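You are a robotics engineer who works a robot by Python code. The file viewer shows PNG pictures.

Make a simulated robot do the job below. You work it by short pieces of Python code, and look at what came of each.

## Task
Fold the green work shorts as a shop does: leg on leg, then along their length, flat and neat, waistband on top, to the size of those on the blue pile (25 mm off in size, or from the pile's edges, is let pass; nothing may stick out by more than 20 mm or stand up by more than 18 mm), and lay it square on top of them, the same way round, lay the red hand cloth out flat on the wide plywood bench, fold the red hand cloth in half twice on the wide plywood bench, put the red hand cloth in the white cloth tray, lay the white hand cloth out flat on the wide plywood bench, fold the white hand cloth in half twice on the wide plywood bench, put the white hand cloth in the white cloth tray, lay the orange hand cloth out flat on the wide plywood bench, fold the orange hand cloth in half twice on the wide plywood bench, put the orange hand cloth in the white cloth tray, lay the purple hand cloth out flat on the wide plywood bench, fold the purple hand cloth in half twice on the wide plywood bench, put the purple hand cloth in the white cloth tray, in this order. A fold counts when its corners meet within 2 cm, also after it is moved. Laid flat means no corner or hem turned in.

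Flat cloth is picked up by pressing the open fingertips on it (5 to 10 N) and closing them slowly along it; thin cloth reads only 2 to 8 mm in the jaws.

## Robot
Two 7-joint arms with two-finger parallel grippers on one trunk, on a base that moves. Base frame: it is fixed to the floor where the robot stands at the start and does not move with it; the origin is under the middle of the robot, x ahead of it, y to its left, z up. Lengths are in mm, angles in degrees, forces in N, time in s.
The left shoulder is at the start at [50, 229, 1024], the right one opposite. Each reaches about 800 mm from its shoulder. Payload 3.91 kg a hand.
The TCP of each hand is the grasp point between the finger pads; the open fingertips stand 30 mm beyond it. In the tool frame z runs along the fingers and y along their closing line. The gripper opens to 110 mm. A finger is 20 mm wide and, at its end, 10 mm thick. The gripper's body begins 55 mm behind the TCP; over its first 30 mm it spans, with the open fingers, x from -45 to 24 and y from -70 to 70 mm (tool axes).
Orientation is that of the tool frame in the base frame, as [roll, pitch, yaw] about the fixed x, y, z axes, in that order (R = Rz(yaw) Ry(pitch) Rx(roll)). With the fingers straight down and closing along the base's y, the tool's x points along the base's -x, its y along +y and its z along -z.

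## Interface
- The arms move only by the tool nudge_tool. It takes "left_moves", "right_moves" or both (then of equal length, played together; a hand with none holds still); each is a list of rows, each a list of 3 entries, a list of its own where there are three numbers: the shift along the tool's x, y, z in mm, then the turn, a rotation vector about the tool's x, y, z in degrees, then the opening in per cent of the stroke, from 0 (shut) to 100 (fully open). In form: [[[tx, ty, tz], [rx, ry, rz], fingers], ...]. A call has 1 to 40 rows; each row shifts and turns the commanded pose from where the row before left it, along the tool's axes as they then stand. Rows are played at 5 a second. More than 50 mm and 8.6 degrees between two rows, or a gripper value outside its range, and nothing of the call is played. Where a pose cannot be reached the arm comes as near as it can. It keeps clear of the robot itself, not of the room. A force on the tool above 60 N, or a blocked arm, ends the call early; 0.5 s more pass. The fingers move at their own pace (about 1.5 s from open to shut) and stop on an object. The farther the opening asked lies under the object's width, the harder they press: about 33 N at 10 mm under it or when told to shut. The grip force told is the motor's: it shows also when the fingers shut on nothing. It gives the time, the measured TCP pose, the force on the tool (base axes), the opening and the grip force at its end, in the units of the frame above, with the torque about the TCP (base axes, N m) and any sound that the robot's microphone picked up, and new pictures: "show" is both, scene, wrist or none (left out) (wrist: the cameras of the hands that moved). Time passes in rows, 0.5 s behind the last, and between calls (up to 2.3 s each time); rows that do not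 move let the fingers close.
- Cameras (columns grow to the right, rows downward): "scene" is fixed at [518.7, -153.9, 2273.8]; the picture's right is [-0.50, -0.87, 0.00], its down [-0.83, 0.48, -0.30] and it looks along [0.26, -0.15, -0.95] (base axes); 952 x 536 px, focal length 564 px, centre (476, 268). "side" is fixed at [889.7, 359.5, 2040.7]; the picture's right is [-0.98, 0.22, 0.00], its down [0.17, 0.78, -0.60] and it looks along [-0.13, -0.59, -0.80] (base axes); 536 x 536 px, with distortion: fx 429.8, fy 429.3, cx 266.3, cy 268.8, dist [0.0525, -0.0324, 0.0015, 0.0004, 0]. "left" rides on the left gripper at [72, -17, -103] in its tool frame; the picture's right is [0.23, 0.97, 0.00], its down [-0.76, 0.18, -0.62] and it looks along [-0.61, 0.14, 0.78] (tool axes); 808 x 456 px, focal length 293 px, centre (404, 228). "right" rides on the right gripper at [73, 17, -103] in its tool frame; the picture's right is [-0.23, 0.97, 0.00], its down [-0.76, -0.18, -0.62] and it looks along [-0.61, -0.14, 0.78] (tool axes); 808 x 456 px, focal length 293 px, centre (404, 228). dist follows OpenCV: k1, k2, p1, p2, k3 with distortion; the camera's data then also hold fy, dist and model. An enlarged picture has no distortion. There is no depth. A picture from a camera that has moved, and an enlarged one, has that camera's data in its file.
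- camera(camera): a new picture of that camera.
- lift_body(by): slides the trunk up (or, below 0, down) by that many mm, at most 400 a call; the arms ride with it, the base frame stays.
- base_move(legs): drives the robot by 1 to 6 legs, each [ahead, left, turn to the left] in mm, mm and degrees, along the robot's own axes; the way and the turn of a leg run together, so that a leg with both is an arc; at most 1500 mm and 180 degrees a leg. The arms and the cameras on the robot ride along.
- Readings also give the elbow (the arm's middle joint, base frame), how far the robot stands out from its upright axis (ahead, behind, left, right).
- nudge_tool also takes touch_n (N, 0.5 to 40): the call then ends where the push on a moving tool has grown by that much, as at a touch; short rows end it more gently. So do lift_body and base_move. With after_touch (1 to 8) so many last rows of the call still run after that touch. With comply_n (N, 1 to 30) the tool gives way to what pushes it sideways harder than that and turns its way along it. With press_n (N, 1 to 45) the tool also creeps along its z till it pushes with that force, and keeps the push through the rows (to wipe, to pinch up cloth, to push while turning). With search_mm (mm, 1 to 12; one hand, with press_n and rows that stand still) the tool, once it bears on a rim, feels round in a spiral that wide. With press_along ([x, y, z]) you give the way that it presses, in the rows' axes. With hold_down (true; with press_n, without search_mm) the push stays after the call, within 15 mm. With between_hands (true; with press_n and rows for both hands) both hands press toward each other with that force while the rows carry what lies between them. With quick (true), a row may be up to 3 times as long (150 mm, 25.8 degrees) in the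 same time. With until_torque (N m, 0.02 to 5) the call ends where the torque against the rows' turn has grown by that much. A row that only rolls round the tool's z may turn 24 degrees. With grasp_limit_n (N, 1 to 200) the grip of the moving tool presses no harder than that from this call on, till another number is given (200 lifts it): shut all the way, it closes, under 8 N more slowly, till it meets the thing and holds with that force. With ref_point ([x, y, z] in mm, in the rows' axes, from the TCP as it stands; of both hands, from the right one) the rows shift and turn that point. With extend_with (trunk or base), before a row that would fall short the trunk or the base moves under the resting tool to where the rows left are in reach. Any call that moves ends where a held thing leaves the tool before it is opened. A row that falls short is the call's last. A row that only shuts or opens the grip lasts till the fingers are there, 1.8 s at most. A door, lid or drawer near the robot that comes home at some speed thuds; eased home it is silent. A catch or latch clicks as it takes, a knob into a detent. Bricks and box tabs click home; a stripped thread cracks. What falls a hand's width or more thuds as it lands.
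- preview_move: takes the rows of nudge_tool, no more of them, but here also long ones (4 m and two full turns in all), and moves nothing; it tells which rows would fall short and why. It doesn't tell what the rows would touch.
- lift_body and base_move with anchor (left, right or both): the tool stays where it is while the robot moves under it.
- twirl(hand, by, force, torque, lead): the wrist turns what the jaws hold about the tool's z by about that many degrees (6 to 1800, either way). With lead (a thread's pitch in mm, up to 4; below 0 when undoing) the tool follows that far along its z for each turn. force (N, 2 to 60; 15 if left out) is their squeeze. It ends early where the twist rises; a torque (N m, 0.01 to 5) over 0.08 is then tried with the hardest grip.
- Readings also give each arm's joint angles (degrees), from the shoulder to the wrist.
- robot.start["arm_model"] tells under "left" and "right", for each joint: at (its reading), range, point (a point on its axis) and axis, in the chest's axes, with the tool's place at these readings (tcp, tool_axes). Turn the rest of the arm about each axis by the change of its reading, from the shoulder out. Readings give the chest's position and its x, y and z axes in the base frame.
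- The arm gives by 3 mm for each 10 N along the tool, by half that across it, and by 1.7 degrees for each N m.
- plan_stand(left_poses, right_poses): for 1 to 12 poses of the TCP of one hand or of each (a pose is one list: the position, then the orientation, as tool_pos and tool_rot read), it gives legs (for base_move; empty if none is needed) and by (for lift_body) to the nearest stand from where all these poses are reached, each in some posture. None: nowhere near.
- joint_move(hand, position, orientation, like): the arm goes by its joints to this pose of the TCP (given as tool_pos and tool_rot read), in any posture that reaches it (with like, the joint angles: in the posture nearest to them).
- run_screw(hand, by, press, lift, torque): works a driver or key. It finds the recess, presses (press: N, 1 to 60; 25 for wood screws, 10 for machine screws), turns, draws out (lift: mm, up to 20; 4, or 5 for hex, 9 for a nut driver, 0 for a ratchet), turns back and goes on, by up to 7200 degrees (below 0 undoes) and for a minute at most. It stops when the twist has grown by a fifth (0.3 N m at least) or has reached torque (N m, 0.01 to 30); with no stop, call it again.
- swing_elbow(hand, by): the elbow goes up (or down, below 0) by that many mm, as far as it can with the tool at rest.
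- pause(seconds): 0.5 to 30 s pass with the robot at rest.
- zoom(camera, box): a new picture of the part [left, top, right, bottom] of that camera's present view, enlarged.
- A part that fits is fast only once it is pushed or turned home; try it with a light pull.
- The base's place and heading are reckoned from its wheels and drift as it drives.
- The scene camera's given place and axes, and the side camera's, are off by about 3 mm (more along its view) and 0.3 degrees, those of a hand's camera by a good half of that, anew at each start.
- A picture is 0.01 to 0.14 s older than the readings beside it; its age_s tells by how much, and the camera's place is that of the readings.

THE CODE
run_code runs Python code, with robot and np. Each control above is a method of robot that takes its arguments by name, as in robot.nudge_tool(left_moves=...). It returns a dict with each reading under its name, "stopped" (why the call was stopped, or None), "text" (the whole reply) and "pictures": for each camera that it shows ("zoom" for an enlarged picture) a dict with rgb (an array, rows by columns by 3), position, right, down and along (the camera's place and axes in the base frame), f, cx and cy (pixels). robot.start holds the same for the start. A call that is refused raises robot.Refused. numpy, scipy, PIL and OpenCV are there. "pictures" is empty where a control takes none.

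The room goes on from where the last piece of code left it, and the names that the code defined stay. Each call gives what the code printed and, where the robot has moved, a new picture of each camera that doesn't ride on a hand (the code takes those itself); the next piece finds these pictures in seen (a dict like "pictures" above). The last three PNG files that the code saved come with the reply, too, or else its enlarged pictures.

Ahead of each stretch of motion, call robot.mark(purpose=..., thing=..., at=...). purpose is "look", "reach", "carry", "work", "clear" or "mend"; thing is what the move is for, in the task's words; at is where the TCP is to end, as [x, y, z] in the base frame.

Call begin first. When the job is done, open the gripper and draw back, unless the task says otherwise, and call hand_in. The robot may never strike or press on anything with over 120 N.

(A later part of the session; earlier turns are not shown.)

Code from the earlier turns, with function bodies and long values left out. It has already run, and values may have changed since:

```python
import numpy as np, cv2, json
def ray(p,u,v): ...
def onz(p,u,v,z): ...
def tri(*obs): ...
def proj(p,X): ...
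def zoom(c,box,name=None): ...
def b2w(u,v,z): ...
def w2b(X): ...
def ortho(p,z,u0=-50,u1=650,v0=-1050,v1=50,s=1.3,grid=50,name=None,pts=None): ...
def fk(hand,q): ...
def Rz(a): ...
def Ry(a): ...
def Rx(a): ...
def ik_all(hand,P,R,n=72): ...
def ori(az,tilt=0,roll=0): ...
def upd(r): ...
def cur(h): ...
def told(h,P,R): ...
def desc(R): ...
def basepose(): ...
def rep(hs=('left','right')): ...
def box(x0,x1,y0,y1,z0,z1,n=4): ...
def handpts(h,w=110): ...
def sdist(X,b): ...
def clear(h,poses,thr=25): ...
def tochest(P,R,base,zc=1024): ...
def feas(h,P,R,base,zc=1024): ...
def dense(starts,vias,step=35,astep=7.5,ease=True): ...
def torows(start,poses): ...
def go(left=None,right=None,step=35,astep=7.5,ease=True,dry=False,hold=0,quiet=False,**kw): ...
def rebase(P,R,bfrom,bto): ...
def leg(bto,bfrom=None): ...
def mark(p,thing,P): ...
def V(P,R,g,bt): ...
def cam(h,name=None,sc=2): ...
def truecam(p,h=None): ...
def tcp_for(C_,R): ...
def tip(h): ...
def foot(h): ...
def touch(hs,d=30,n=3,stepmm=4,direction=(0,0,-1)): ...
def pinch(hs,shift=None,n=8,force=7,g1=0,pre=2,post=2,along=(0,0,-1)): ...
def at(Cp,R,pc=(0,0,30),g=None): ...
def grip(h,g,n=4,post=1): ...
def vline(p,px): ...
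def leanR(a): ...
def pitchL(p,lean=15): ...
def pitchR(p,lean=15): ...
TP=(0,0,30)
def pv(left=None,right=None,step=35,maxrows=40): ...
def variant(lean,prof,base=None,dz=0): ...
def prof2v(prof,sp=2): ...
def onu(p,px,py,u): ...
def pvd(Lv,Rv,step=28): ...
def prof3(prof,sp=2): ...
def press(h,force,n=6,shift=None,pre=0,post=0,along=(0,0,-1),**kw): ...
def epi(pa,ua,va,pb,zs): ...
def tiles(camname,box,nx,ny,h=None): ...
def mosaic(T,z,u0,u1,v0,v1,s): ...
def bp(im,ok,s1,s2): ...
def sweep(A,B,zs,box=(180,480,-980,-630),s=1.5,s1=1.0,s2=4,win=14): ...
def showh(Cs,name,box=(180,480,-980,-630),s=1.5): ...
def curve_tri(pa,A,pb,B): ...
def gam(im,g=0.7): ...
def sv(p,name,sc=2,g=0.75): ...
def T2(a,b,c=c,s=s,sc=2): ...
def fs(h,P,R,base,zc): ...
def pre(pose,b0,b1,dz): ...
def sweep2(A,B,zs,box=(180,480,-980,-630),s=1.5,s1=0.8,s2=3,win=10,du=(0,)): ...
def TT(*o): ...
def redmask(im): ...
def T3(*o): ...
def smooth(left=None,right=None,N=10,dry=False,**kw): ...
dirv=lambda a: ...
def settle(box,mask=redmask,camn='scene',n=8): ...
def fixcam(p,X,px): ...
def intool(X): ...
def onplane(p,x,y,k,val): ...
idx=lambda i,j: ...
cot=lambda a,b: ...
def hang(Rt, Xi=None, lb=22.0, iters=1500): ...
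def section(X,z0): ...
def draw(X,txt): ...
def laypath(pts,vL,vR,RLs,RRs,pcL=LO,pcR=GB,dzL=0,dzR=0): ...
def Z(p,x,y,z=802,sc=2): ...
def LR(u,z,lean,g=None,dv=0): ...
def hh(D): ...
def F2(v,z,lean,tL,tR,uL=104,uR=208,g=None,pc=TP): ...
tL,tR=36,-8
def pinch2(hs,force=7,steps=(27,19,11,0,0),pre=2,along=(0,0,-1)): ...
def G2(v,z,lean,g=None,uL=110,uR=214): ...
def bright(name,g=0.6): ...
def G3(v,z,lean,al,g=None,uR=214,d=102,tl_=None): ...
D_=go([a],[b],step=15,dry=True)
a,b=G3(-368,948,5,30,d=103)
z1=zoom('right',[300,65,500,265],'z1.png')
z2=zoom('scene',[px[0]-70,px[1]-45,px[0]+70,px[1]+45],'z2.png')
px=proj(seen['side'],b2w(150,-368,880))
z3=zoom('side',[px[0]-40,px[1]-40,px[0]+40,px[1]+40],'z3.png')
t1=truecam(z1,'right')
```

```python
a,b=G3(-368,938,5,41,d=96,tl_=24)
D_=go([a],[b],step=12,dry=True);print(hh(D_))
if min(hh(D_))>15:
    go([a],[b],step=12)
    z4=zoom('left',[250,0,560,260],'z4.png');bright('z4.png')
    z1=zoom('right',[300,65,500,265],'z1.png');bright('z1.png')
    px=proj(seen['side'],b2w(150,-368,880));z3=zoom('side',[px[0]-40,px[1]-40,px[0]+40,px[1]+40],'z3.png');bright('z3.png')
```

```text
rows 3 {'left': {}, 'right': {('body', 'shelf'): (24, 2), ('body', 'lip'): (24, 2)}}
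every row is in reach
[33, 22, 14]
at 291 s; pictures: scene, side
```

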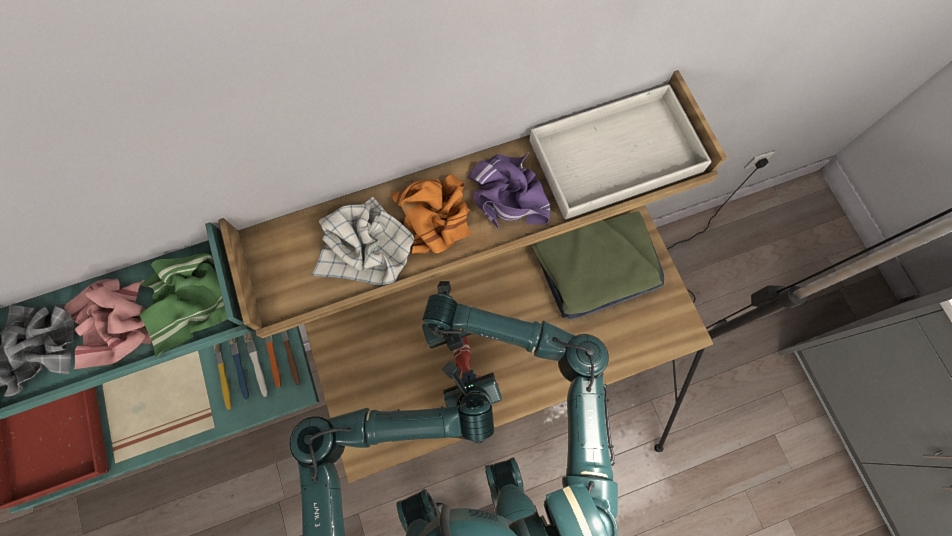

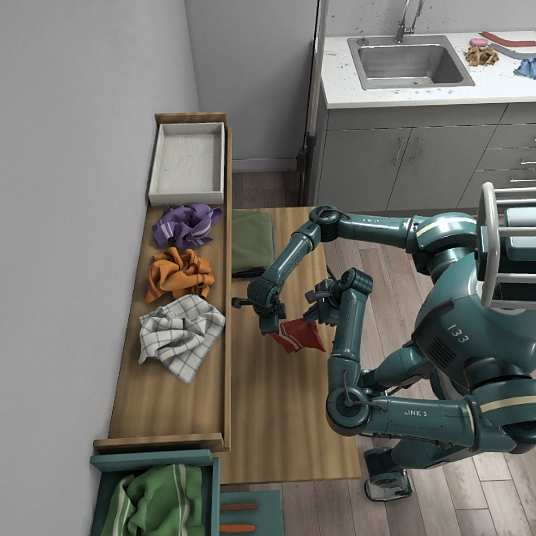

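```python
for tl_ in(29,33):
    a,b=G3(-368,938,5,39,d=97,tl_=tl_)
    D_=go([a],[b],step=12,dry=True);print(hh(D_))
a,b=G3(-368,938,5,39,d=97,tl_=30)
go([a],[b],step=12)
z4=zoom('left',[250,0,560,260],'z4.png');bright('z4.png')
z1=zoom('right',[300,65,500,265],'z1.png');bright('z1.png')
px=proj(seen['side'],b2w(150,-368,880));z3=zoom('side',[px[0]-40,px[1]-40,px[0]+40,px[1]+40],'z3.png');bright('z3.png')
```

```text
rows 2 {'left': {}, 'right': {('body', 'shelf'): (24, 1), ('body', 'lip'): (24, 1)}}
every row is in reach
[36, 29]
rows 2 {'left': {}, 'right': {('body', 'shelf'): (24, 1), ('body', 'lip'): (24, 1)}}
every row is in reach
[39, 39]
{"left joints allow a turn about the tool's z of": [280.0, -90.0], "right joints allow a turn about the tool's z of": [120.0, -230.0]}
t 292.2 stopped None base [-270.4 -228.8    0.6] chest z 1200.8
  left [ 123.6 -365.8 1028.7] [ -8.6  30.  -10. ] w 2.8 gf 33.4 F [ 2.7 -0.5 -5.5] q [  85.   -4.  -87.  100. -125.   96.  102.] elb [  83.  -41. 1173.]
  right [ 219.  -365.7  968.4] [-147.6    9.2 -147.2] w 2.2 gf 33.3 F [-3.3 -0.2  3.9] q [ 78.  27. -80.  84. -98. 102.  57.] elb [  61. -577. 1143.]
at 293 s; pictures: scene, side, z4.png, z1.png, z3.png
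```

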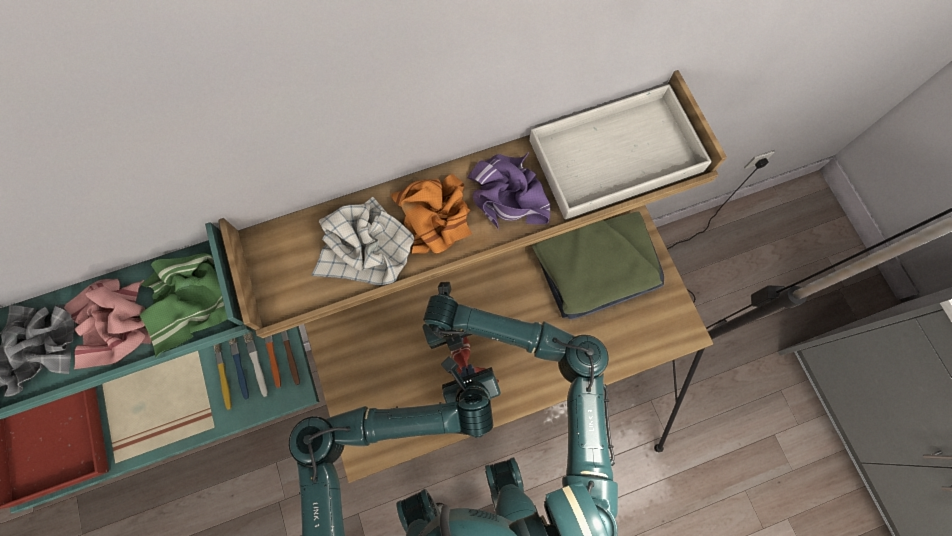

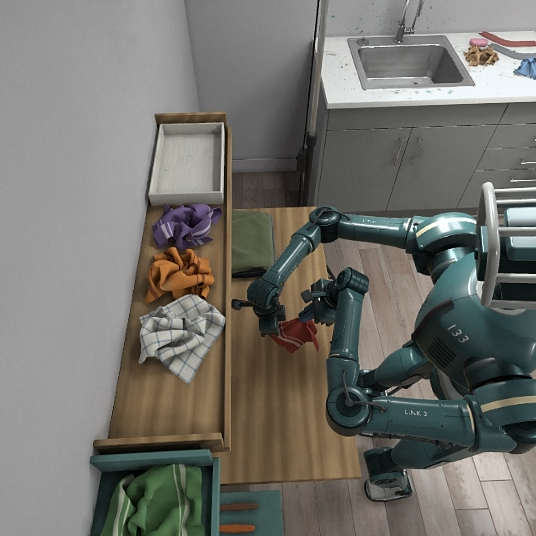

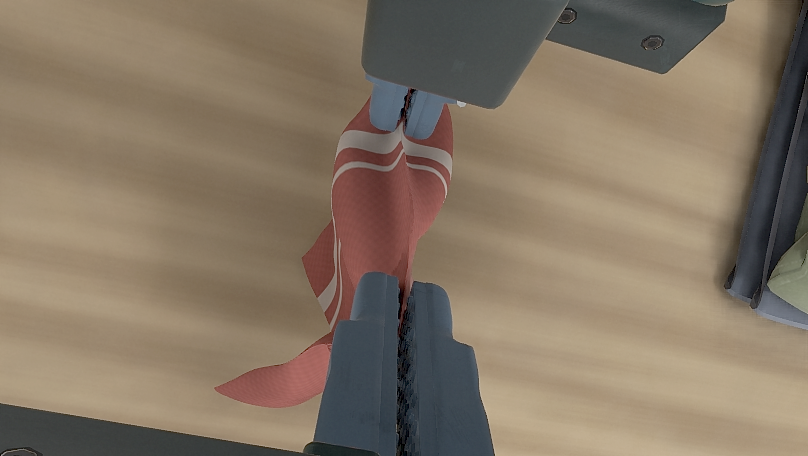

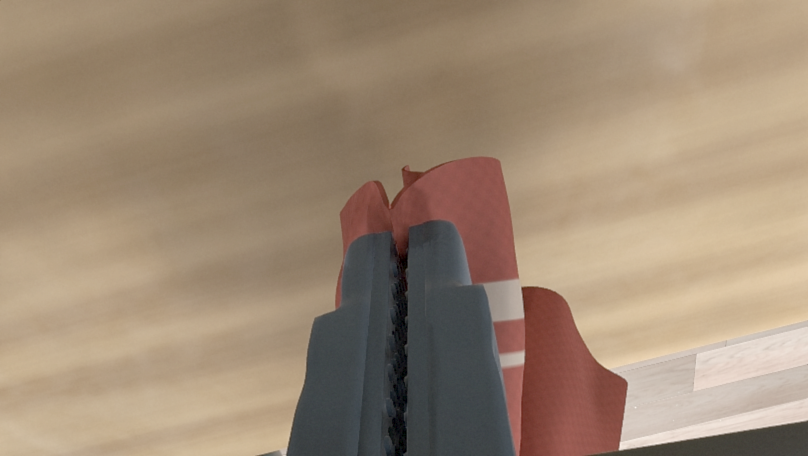

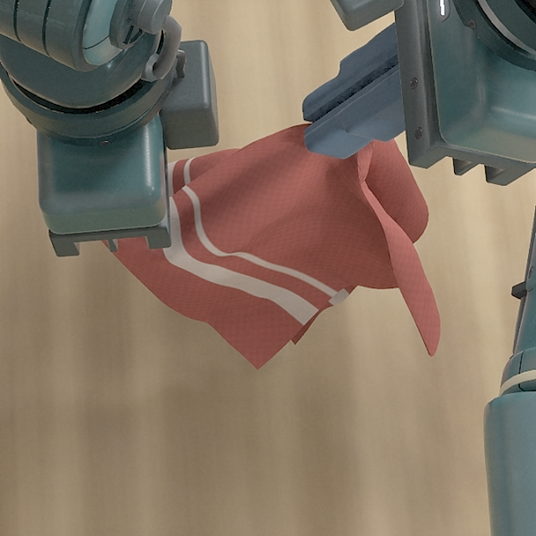

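```python
top=G3(-400,938,4,12,d=99,tl_=33)
dn=[G3(-372,918,6,10,d=99.5,tl_=33),G3(-335,902,8,8,d=100,tl_=34),G3(-290,872,10,5,d=100.5,tl_=35),G3(-250,836,13,2,d=101,tl_=36),G3(-226,816,15,0,d=101,tl_=36),G3(-213,809,16,0,d=101,tl_=36)]
D_=go([top[0]]+[a for a,b in dn],[top[1]]+[b for a,b in dn],step=20,dry=True);print(hh(D_))
mark('work','red hand cloth',dn[-1][1][0])
go([top[0]],[top[1]],step=16)
z4=zoom('left',[250,0,560,260],'z4.png');bright('z4.png')
z1=zoom('right',[300,65,500,265],'z1.png');bright('z1.png')
px=proj(seen['side'],b2w(150,-400,880));z3=zoom('side',[px[0]-40,px[1]-40,px[0]+40,px[1]+40],'z3.png');bright('z3.png')
```

```text
rows 17 {'left': {('fing', 'bench'): (4, 16)}, 'right': {('body', 'shelf'): (24, 3), ('body', 'lip'): (24, 3), ('fing', 'bench'): (5, 16)}}
every row is in reach
[36, 33, 28, 28, 28, 29, 31, 32, 33, 35, 36, 37, 37, 38, 37, 37, 37]
{"left joints allow a turn about the tool's z of": [290.0, -90.0], "right joints allow a turn about the tool's z of": [120.0, -220.0]}
t 294.5 stopped None base [-270.3 -228.8    0.6] chest z 1200.8
  left [ 100.1 -398.   987.9] [-6.2 33.4 -7.2] w 2.8 gf 32.9 F [ 1.2 -0.3 -2. ] q [  82.  -12.  -94.   96. -131.   96.  108.] elb [  73.  -81. 1155.]
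  right [ 218.  -397.3  965.5] [-152.5    8.7 -152.1] w 2.2 gf 33.3 F [-1.9 -0.2  0.6] q [ 77.  32. -79.  86. -98. 101.  54.] elb [  48. -602. 1142.]
at 295 s; pictures: scene, side, z4.png, z1.png, z3.png
```

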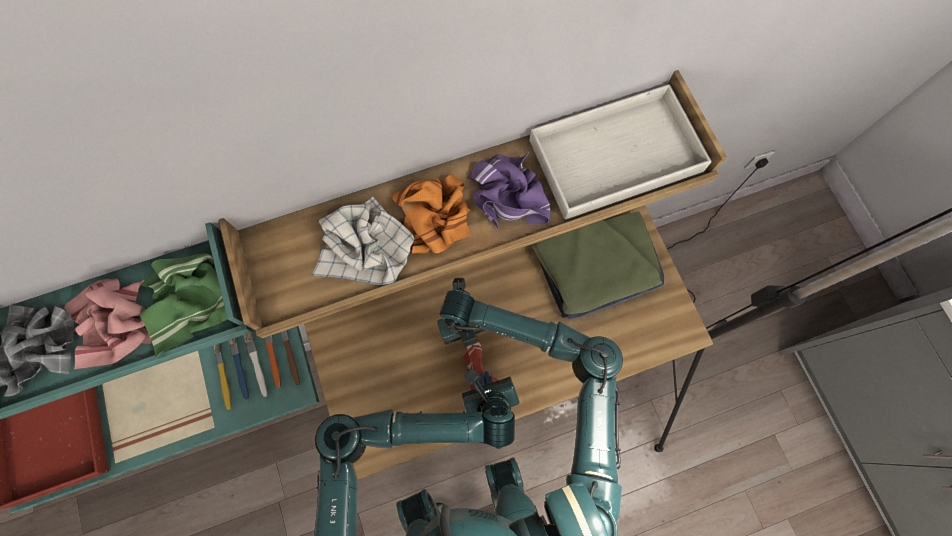

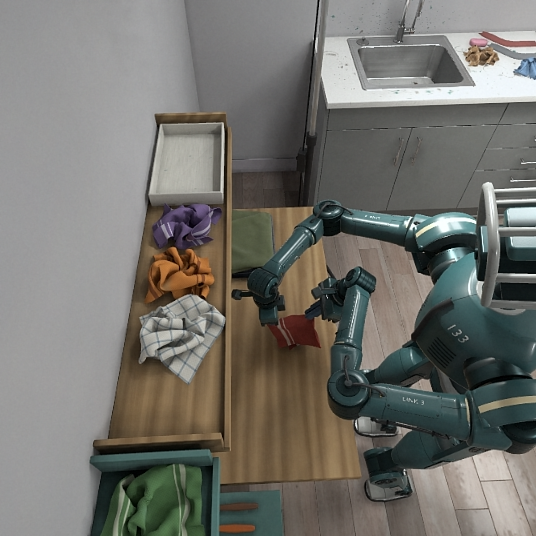

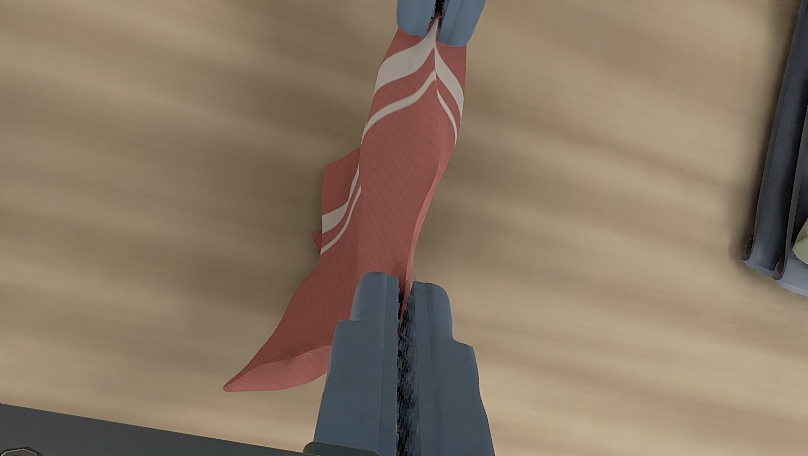

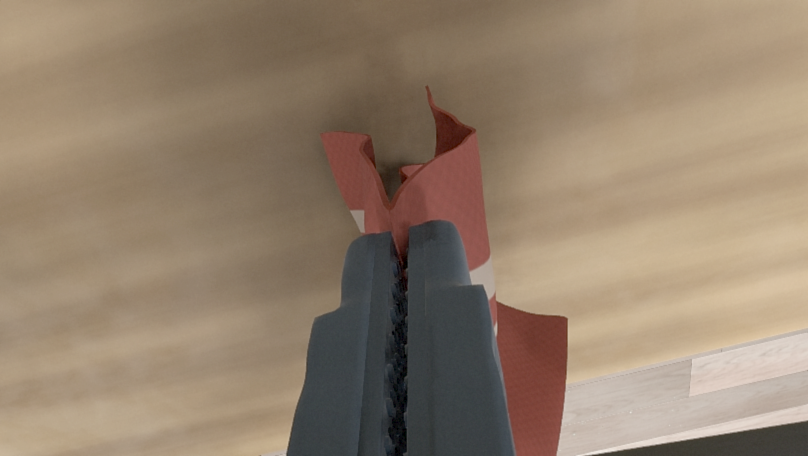

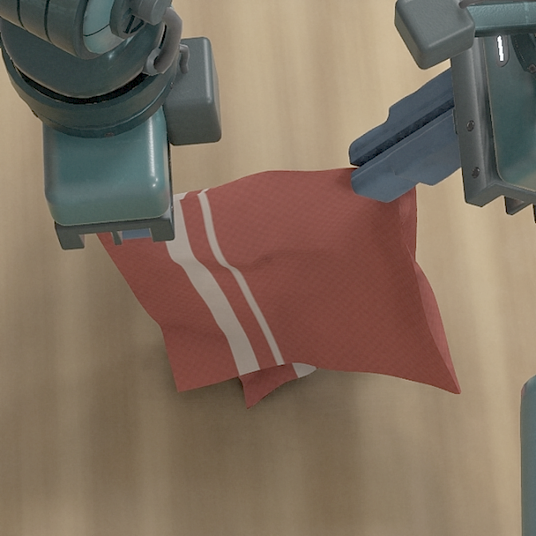

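```python
dn=[G3(-374,918,6,9,d=99,tl_=33),G3(-340,897,8,6,d=100,tl_=34),G3(-302,866,10,3,d=100.5,tl_=35),G3(-268,834,13,1,d=101,tl_=36),G3(-246,815,15,0,d=101,tl_=36),G3(-234,809,17,0,d=101,tl_=36)]
go([a for a,b in dn],[b for a,b in dn],step=18)
pl=cam('left','l.png');pr=cam('right','r.png')
px=proj(seen['side'],b2w(160,-300,803));z3=zoom('side',[px[0]-45,px[1]-45,px[0]+45,px[1]+45],'z3.png');bright('z3.png')
```

```text
{"left joints allow a turn about the tool's z of": [330.0, -30.0], "right joints allow a turn about the tool's z of": [120.0, -230.0]}
t 298.4 stopped None base [-270.4 -228.9    0.6] chest z 1200.6
  left [  94.7 -227.7  836.6] [-22.7  39.6 -28.2] w 2.9 gf 32.7 F [-0.6 -1.9  5.3] q [  82.   15. -130.  119. -164.   68.  141.] elb [  75.   68. 1148.]
  right [ 218.5 -225.5  838. ] [-115.6   18.2 -114.3] w 2.2 gf 32.8 F [-0.4 -0.3  0.1] q [  69.   -8.  -92.   44. -108.   95.   57.] elb [  64. -390. 1093.]
at 298 s; pictures: scene, side, l.png, r.png, z3.png
```

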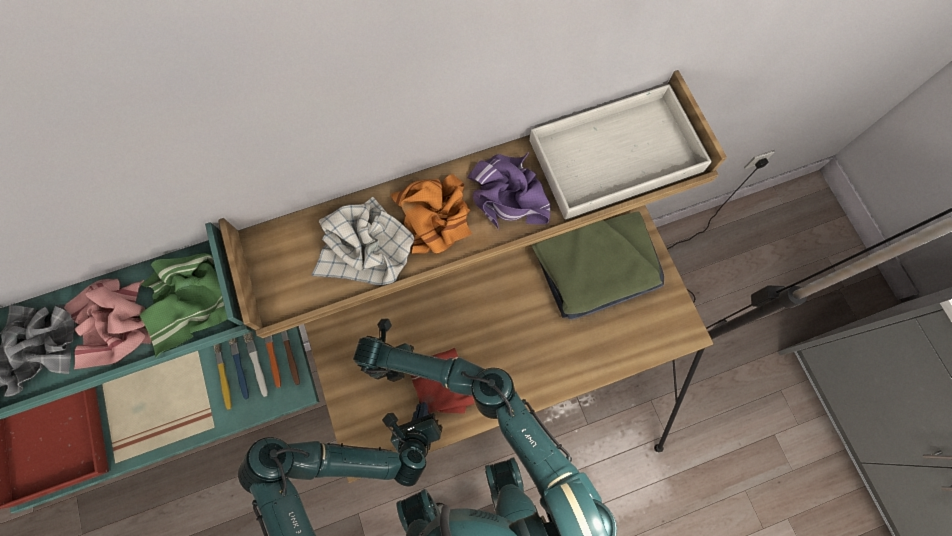

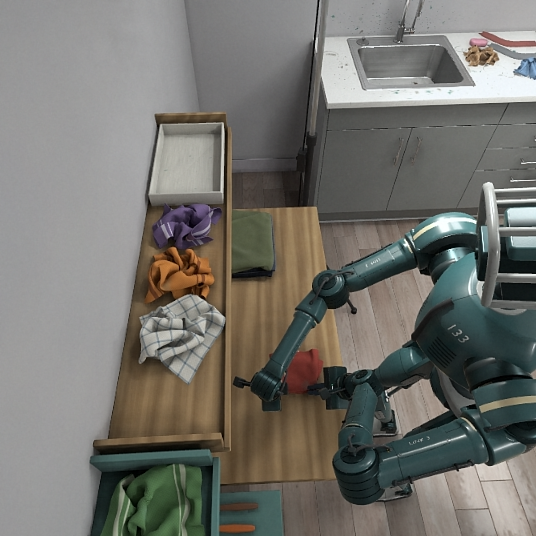

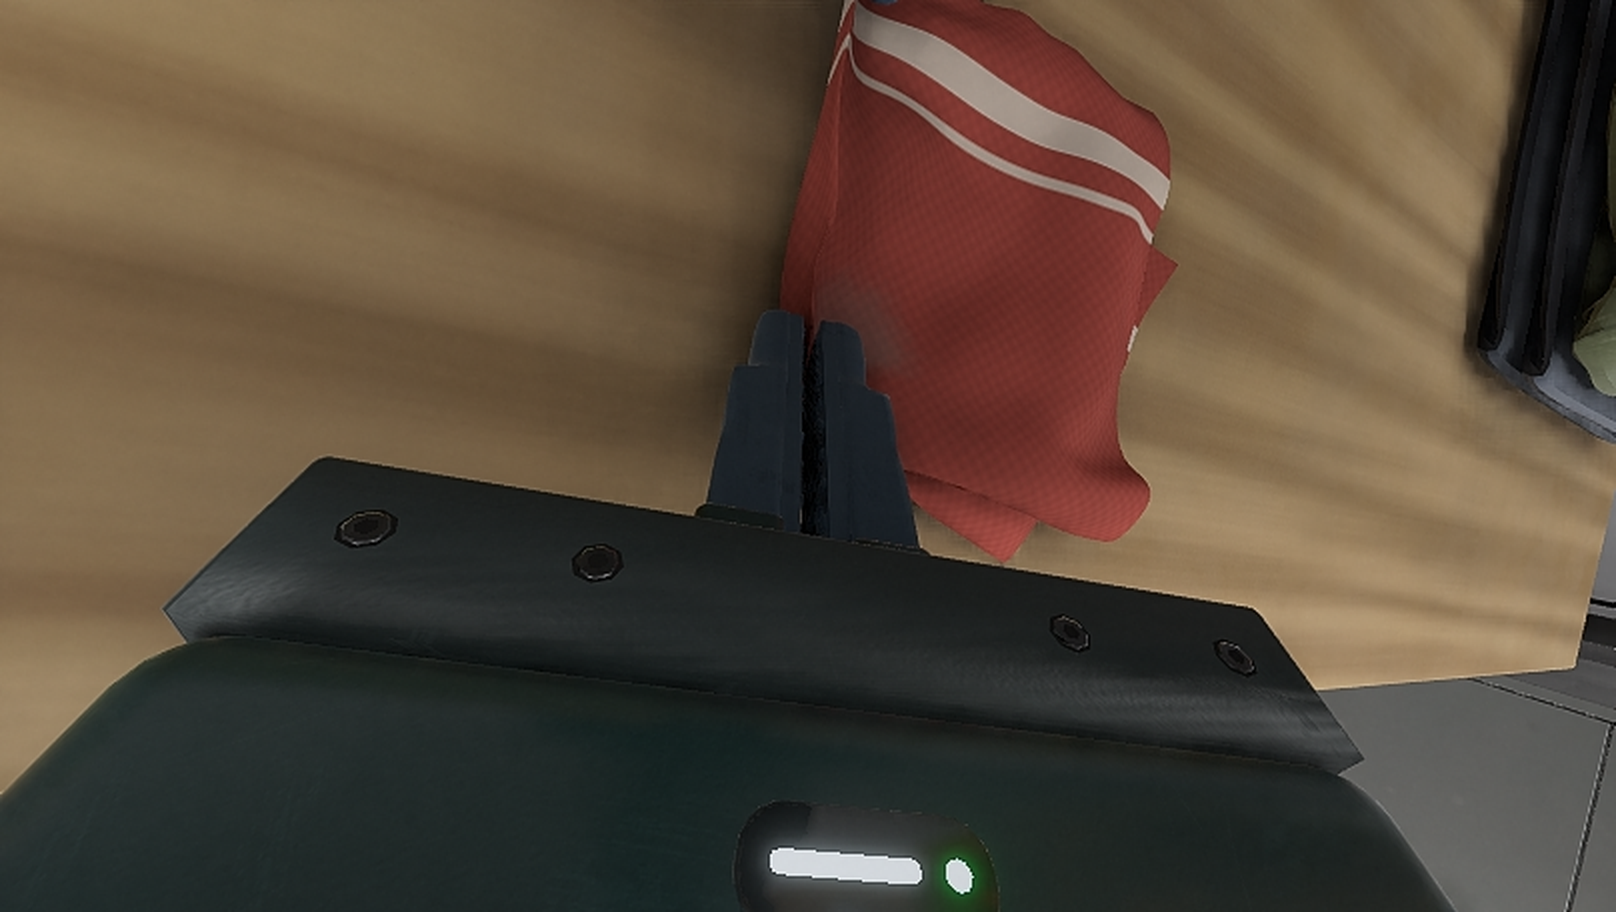

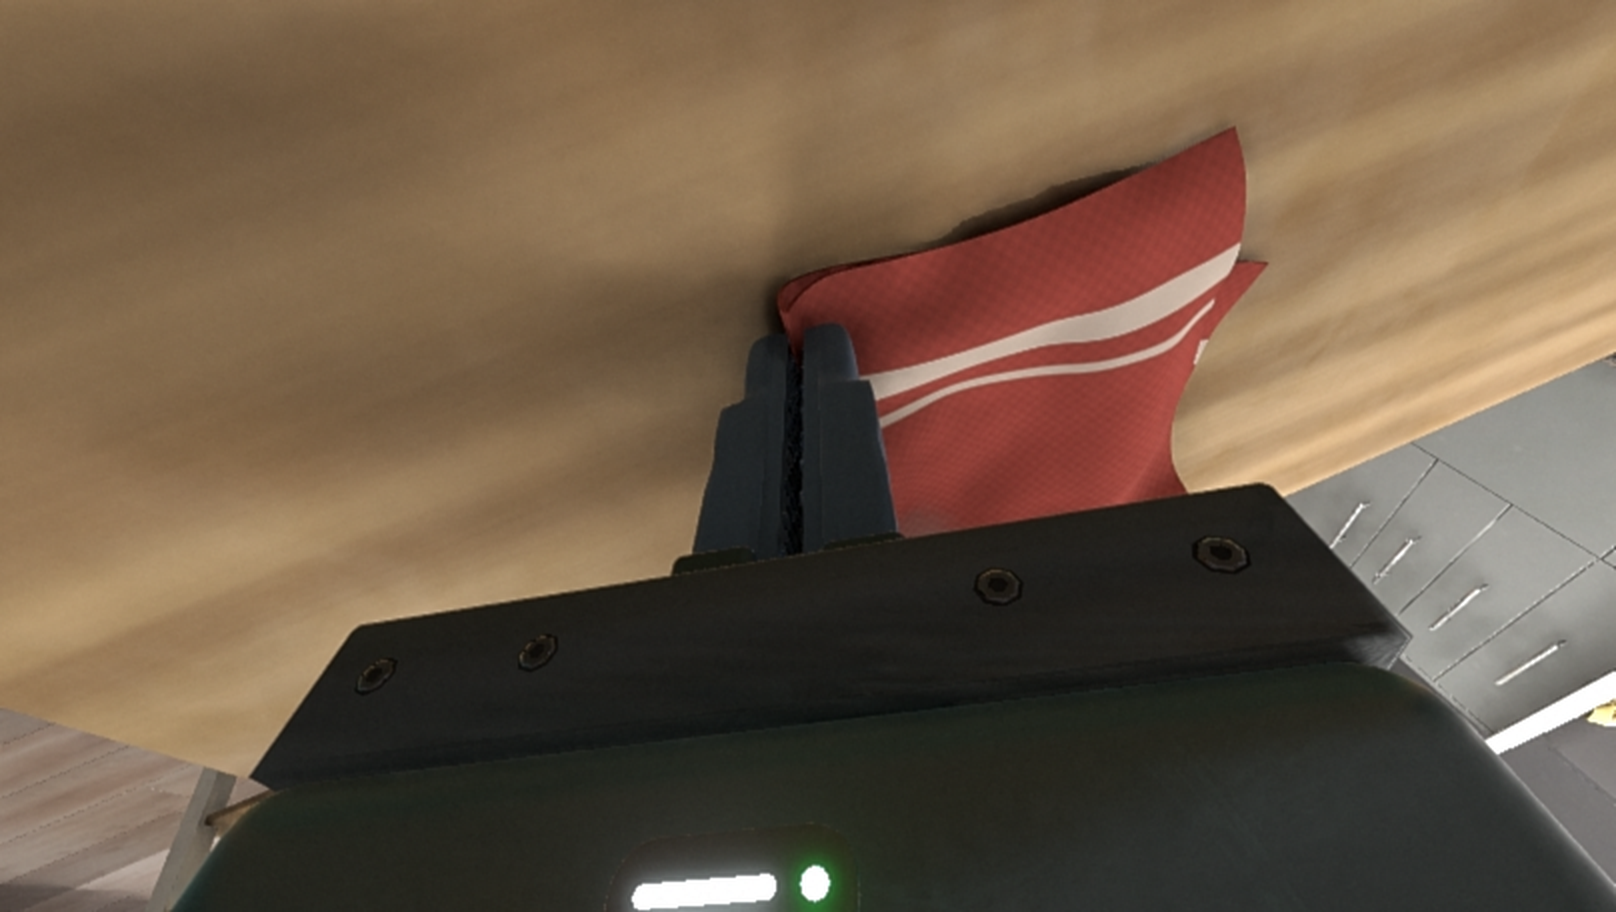

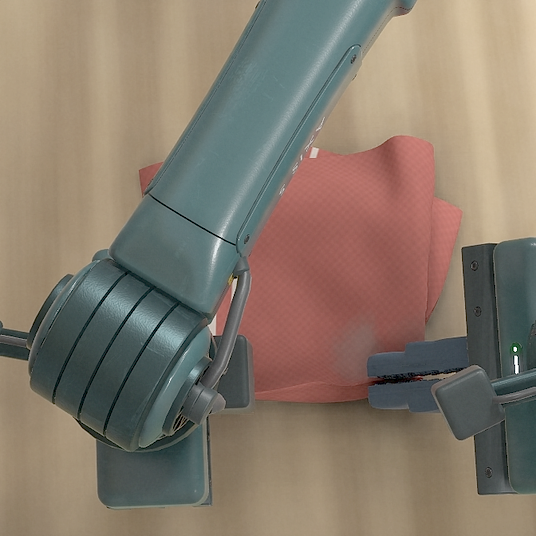

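```python
rep()
px=proj(seen['scene'],b2w(150,-300,803));z2=zoom('scene',[px[0]-70,px[1]-45,px[0]+70,px[1]+45],'z2.png');bright('z2.png',0.7)
z4=zoom('left',[430,150,630,300],'z4.png');bright('z4.png')
z1=zoom('right',[370,40,660,220],'z1.png');bright('z1.png')
```

```text
t 298.4 stopped None base [-270.4 -228.9    0.6] chest z 1200.6
  left [  94.7 -227.7  836.6] [-22.7  39.6 -28.2] w 2.9 gf 32.7 F [-0.6 -1.9  5.3] q [  82.   15. -130.  119. -164.   68.  141.] elb [  75.   68. 1148.]
  right [ 218.5 -225.5  838. ] [-115.6   18.2 -114.3] w 2.2 gf 32.8 F [-0.4 -0.3  0.1] q [  69.   -8.  -92.   44. -108.   95.   57.] elb [  64. -390. 1093.]
at 298 s; pictures: z2.png, z4.png, z1.png
```

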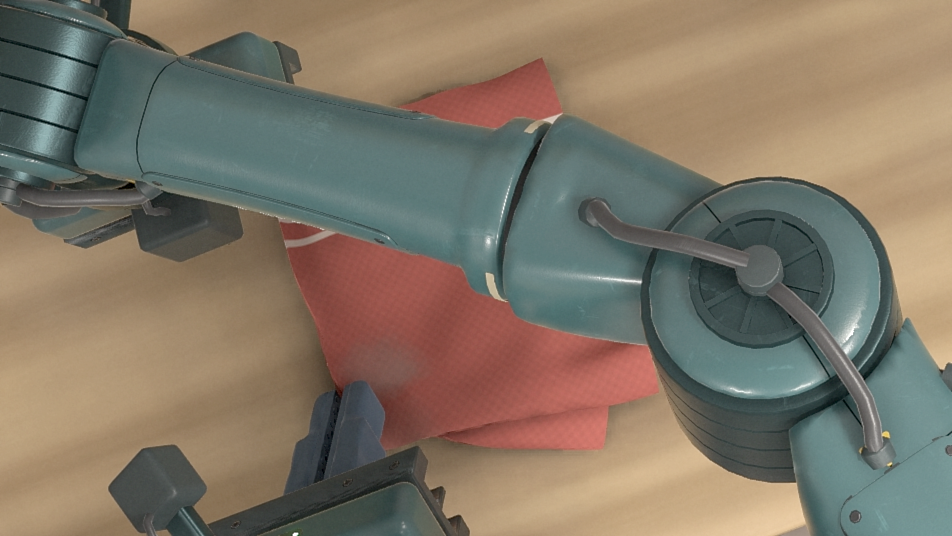

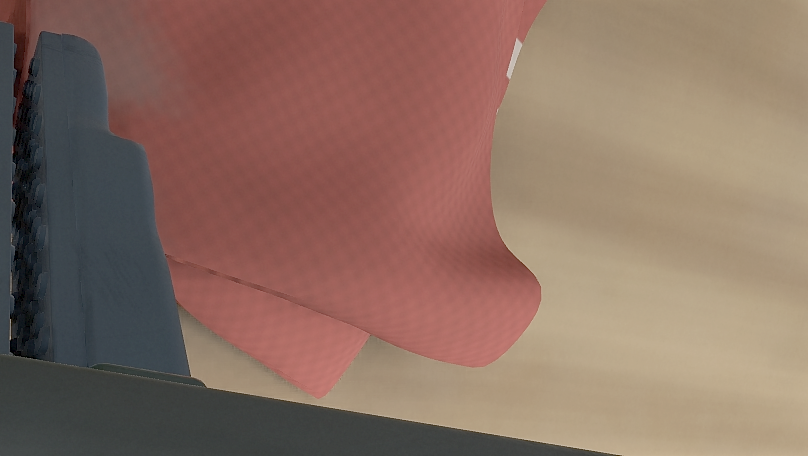

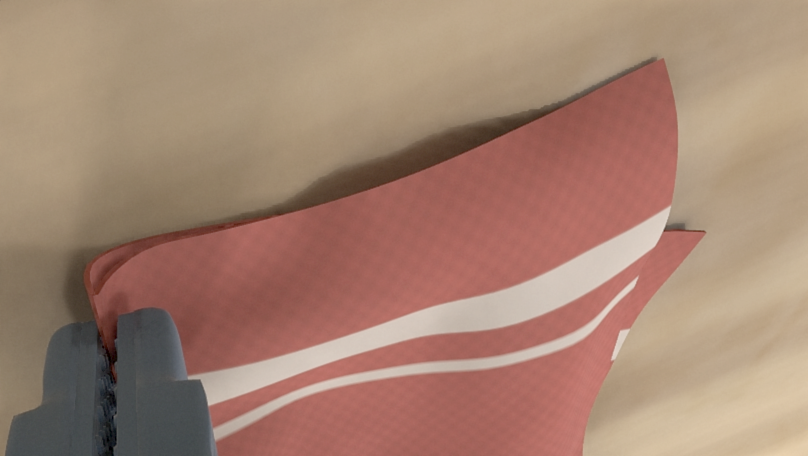

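```python
for ln in(8,3):
    dr=[G3(-215,818,12,0,d=101,tl_=36,uR=212),G3(-160,812,ln,0,d=101,tl_=36,uR=200)]
    D_=go([a for a,b in dr],[b for a,b in dr],step=14,dry=True);print(hh(D_))
```

```text
rows 7 {'left': {('fing', 'bench'): (7, 0)}, 'right': {('fing', 'bench'): (8, 0)}}
every row is in reach
[37, 37, 37, 36, 37, 37, 37]
rows 7 {'left': {('fing', 'bench'): (7, 0)}, 'right': {('fing', 'bench'): (8, 0)}}
every row is in reach
[37, 37, 37, 36, 37, 37, 37]
at 298 s; pictures: scene, side
```

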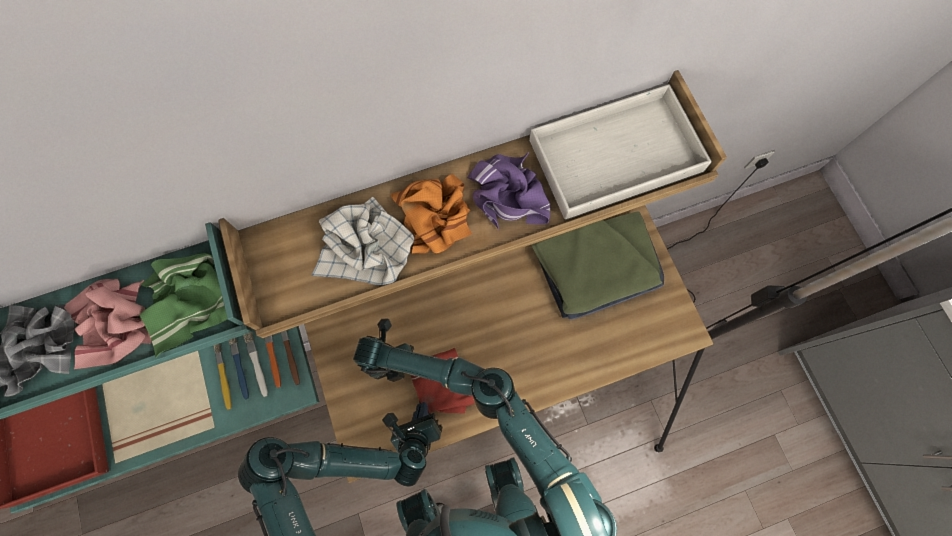

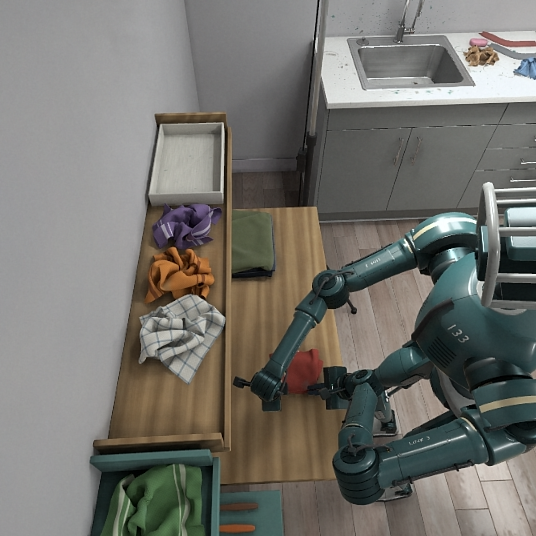

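```python
dr=[G3(-218,830,12,0,d=101,tl_=36,uR=211),G3(-180,828,9,0,d=101,tl_=36,uR=198),G3(-156,812,8,0,d=101,tl_=36,uR=188)]
mark('mend','red hand cloth',dr[-1][1][0])
D_=go([a for a,b in dr],[b for a,b in dr],step=14,dry=True)
go([a for a,b in dr],[b for a,b in dr],step=14)
pl=cam('left','l.png');pr=cam('right','r.png')
px=proj(seen['side'],b2w(140,-225,803));z3=zoom('side',[px[0]-45,px[1]-45,px[0]+45,px[1]+45],'z3.png');bright('z3.png')
```

```text
rows 9 {'left': {('fing', 'bench'): (8, 8)}, 'right': {('fing', 'bench'): (9, 8)}}
every row is in reach
{"left joints allow a turn about the tool's z of": [320.0, -40.0], "right joints allow a turn about the tool's z of": [110.0, -230.0]}
t 300.5 stopped None base [-270.3 -228.9    0.6] chest z 1201.5
  left [  69.2 -152.9  839.1] [-10.5  36.9 -13. ] w 2.8 gf 33.2 F [-0.1 -1.9  3.6] q [  85.   22. -136.  128. -164.   75.  137.] elb [  67.  107. 1161.]
  right [ 192.2 -150.9  840.9] [-135.4   11.9 -135. ] w 2.2 gf 33.3 F [ 0.1 -0.2  0.1] q [  68.  -16.  -89.   41. -107.   90.   59.] elb [  52. -354. 1092.]
at 301 s; pictures: scene, side, l.png, r.png, z3.png
```

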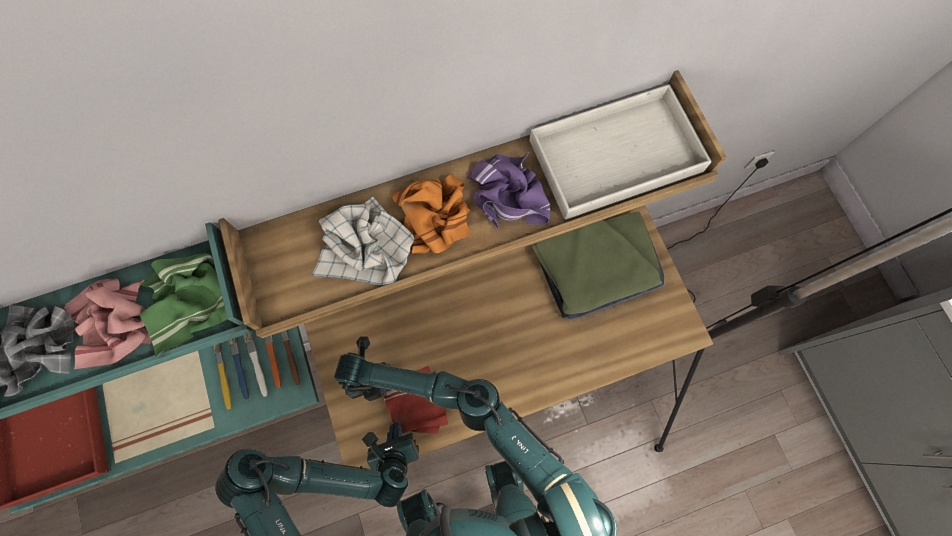

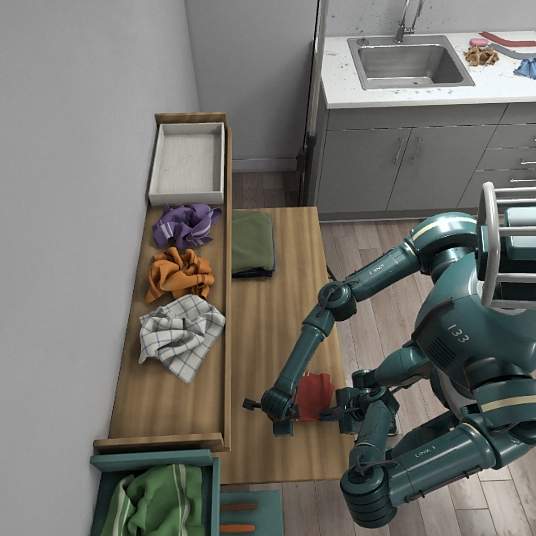

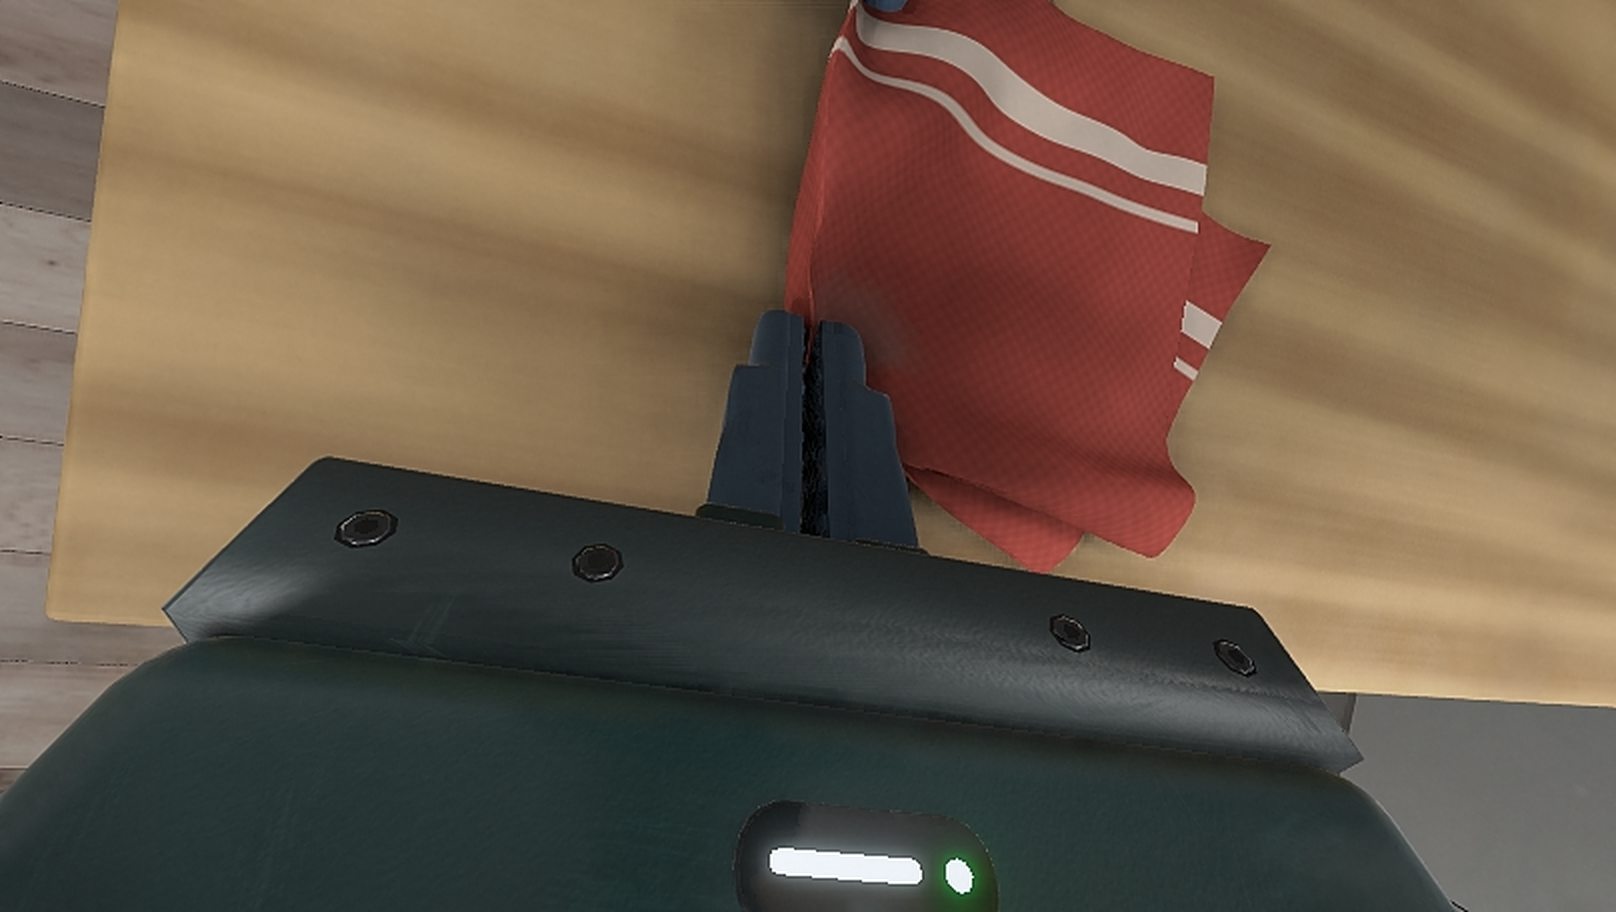

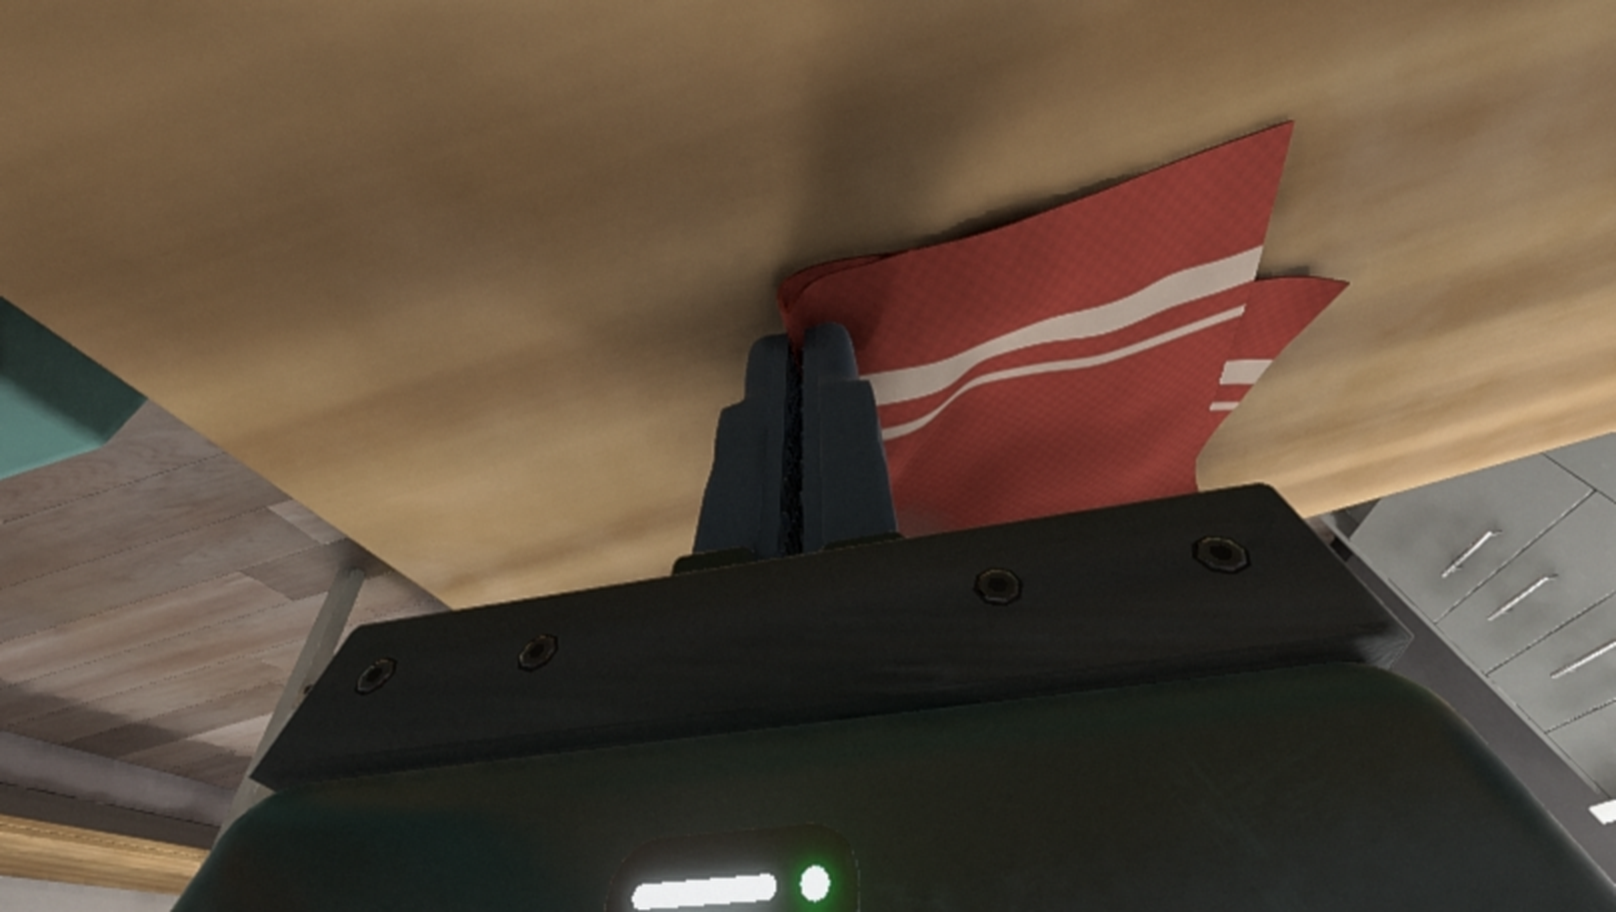

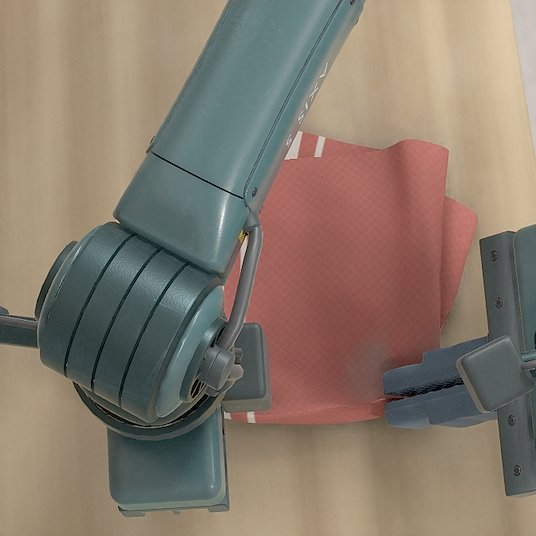

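```python
up=[G3(-162,860,5,0,d=100,tl_=36,uR=196),G3(-176,915,2,0,d=100,tl_=36,uR=203),G3(-180,950,0,0,d=100,tl_=36,uR=205)]
dn=[G3(-200,926,0,0,d=100,tl_=36,uR=207),G3(-262,920,-2,0,d=100,tl_=36,uR=210),G3(-320,868,-5,0,d=100,tl_=36,uR=212),G3(-362,822,-8,0,d=101,tl_=36,uR=214),G3(-380,809,-10,0,d=101,tl_=36,uR=214)]
D_=go([a for a,b in up+dn],[b for a,b in up+dn],step=22,dry=True);print(hh(D_))
mark('mend','red hand cloth',dn[-1][1][0])
go([a for a,b in up],[b for a,b in up],step=20)
z4=zoom('left',[250,0,560,260],'z4.png');bright('z4.png')
z1=zoom('right',[300,65,500,265],'z1.png');bright('z1.png')
px=proj(seen['side'],b2w(150,-180,880));z3=zoom('side',[px[0]-40,px[1]-40,px[0]+40,px[1]+40],'z3.png');bright('z3.png')
```

```text
rows 20 {'left': {('fing', 'bench'): (4, 19)}, 'right': {('fing', 'bench'): (6, 19)}}
every row is in reach
[38, 37, 36, 36, 36, 36, 36, 36, 36, 36, 36, 36, 36, 36, 36, 36, 37, 37, 37, 37]
{"left joints allow a turn about the tool's z of": [200.0, -90.0], "right joints allow a turn about the tool's z of": [110.0, -230.0]}
t 302.8 stopped None base [-270.4 -228.8    0.6] chest z 1200.6
  left [  87.7 -180.1  975. ] [-0.1 35.8  0. ] w 2.8 gf 32.7 F [-0.6 -0.2 -2. ] q [ 102.   20. -117.  135. -131.   83.  122.] elb [  69.   93. 1253.]
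  right [ 208.3 -180.6  980.1] [-179.9    7.8  180. ] w 2.2 gf 33.0 F [-0.3  0.  -0.3] q [ 79.  -1. -78.  64. -98.  99.  64.] elb [  84. -430. 1144.]
at 305 s; pictures: scene, side, z4.png, z1.png, z3.png
```

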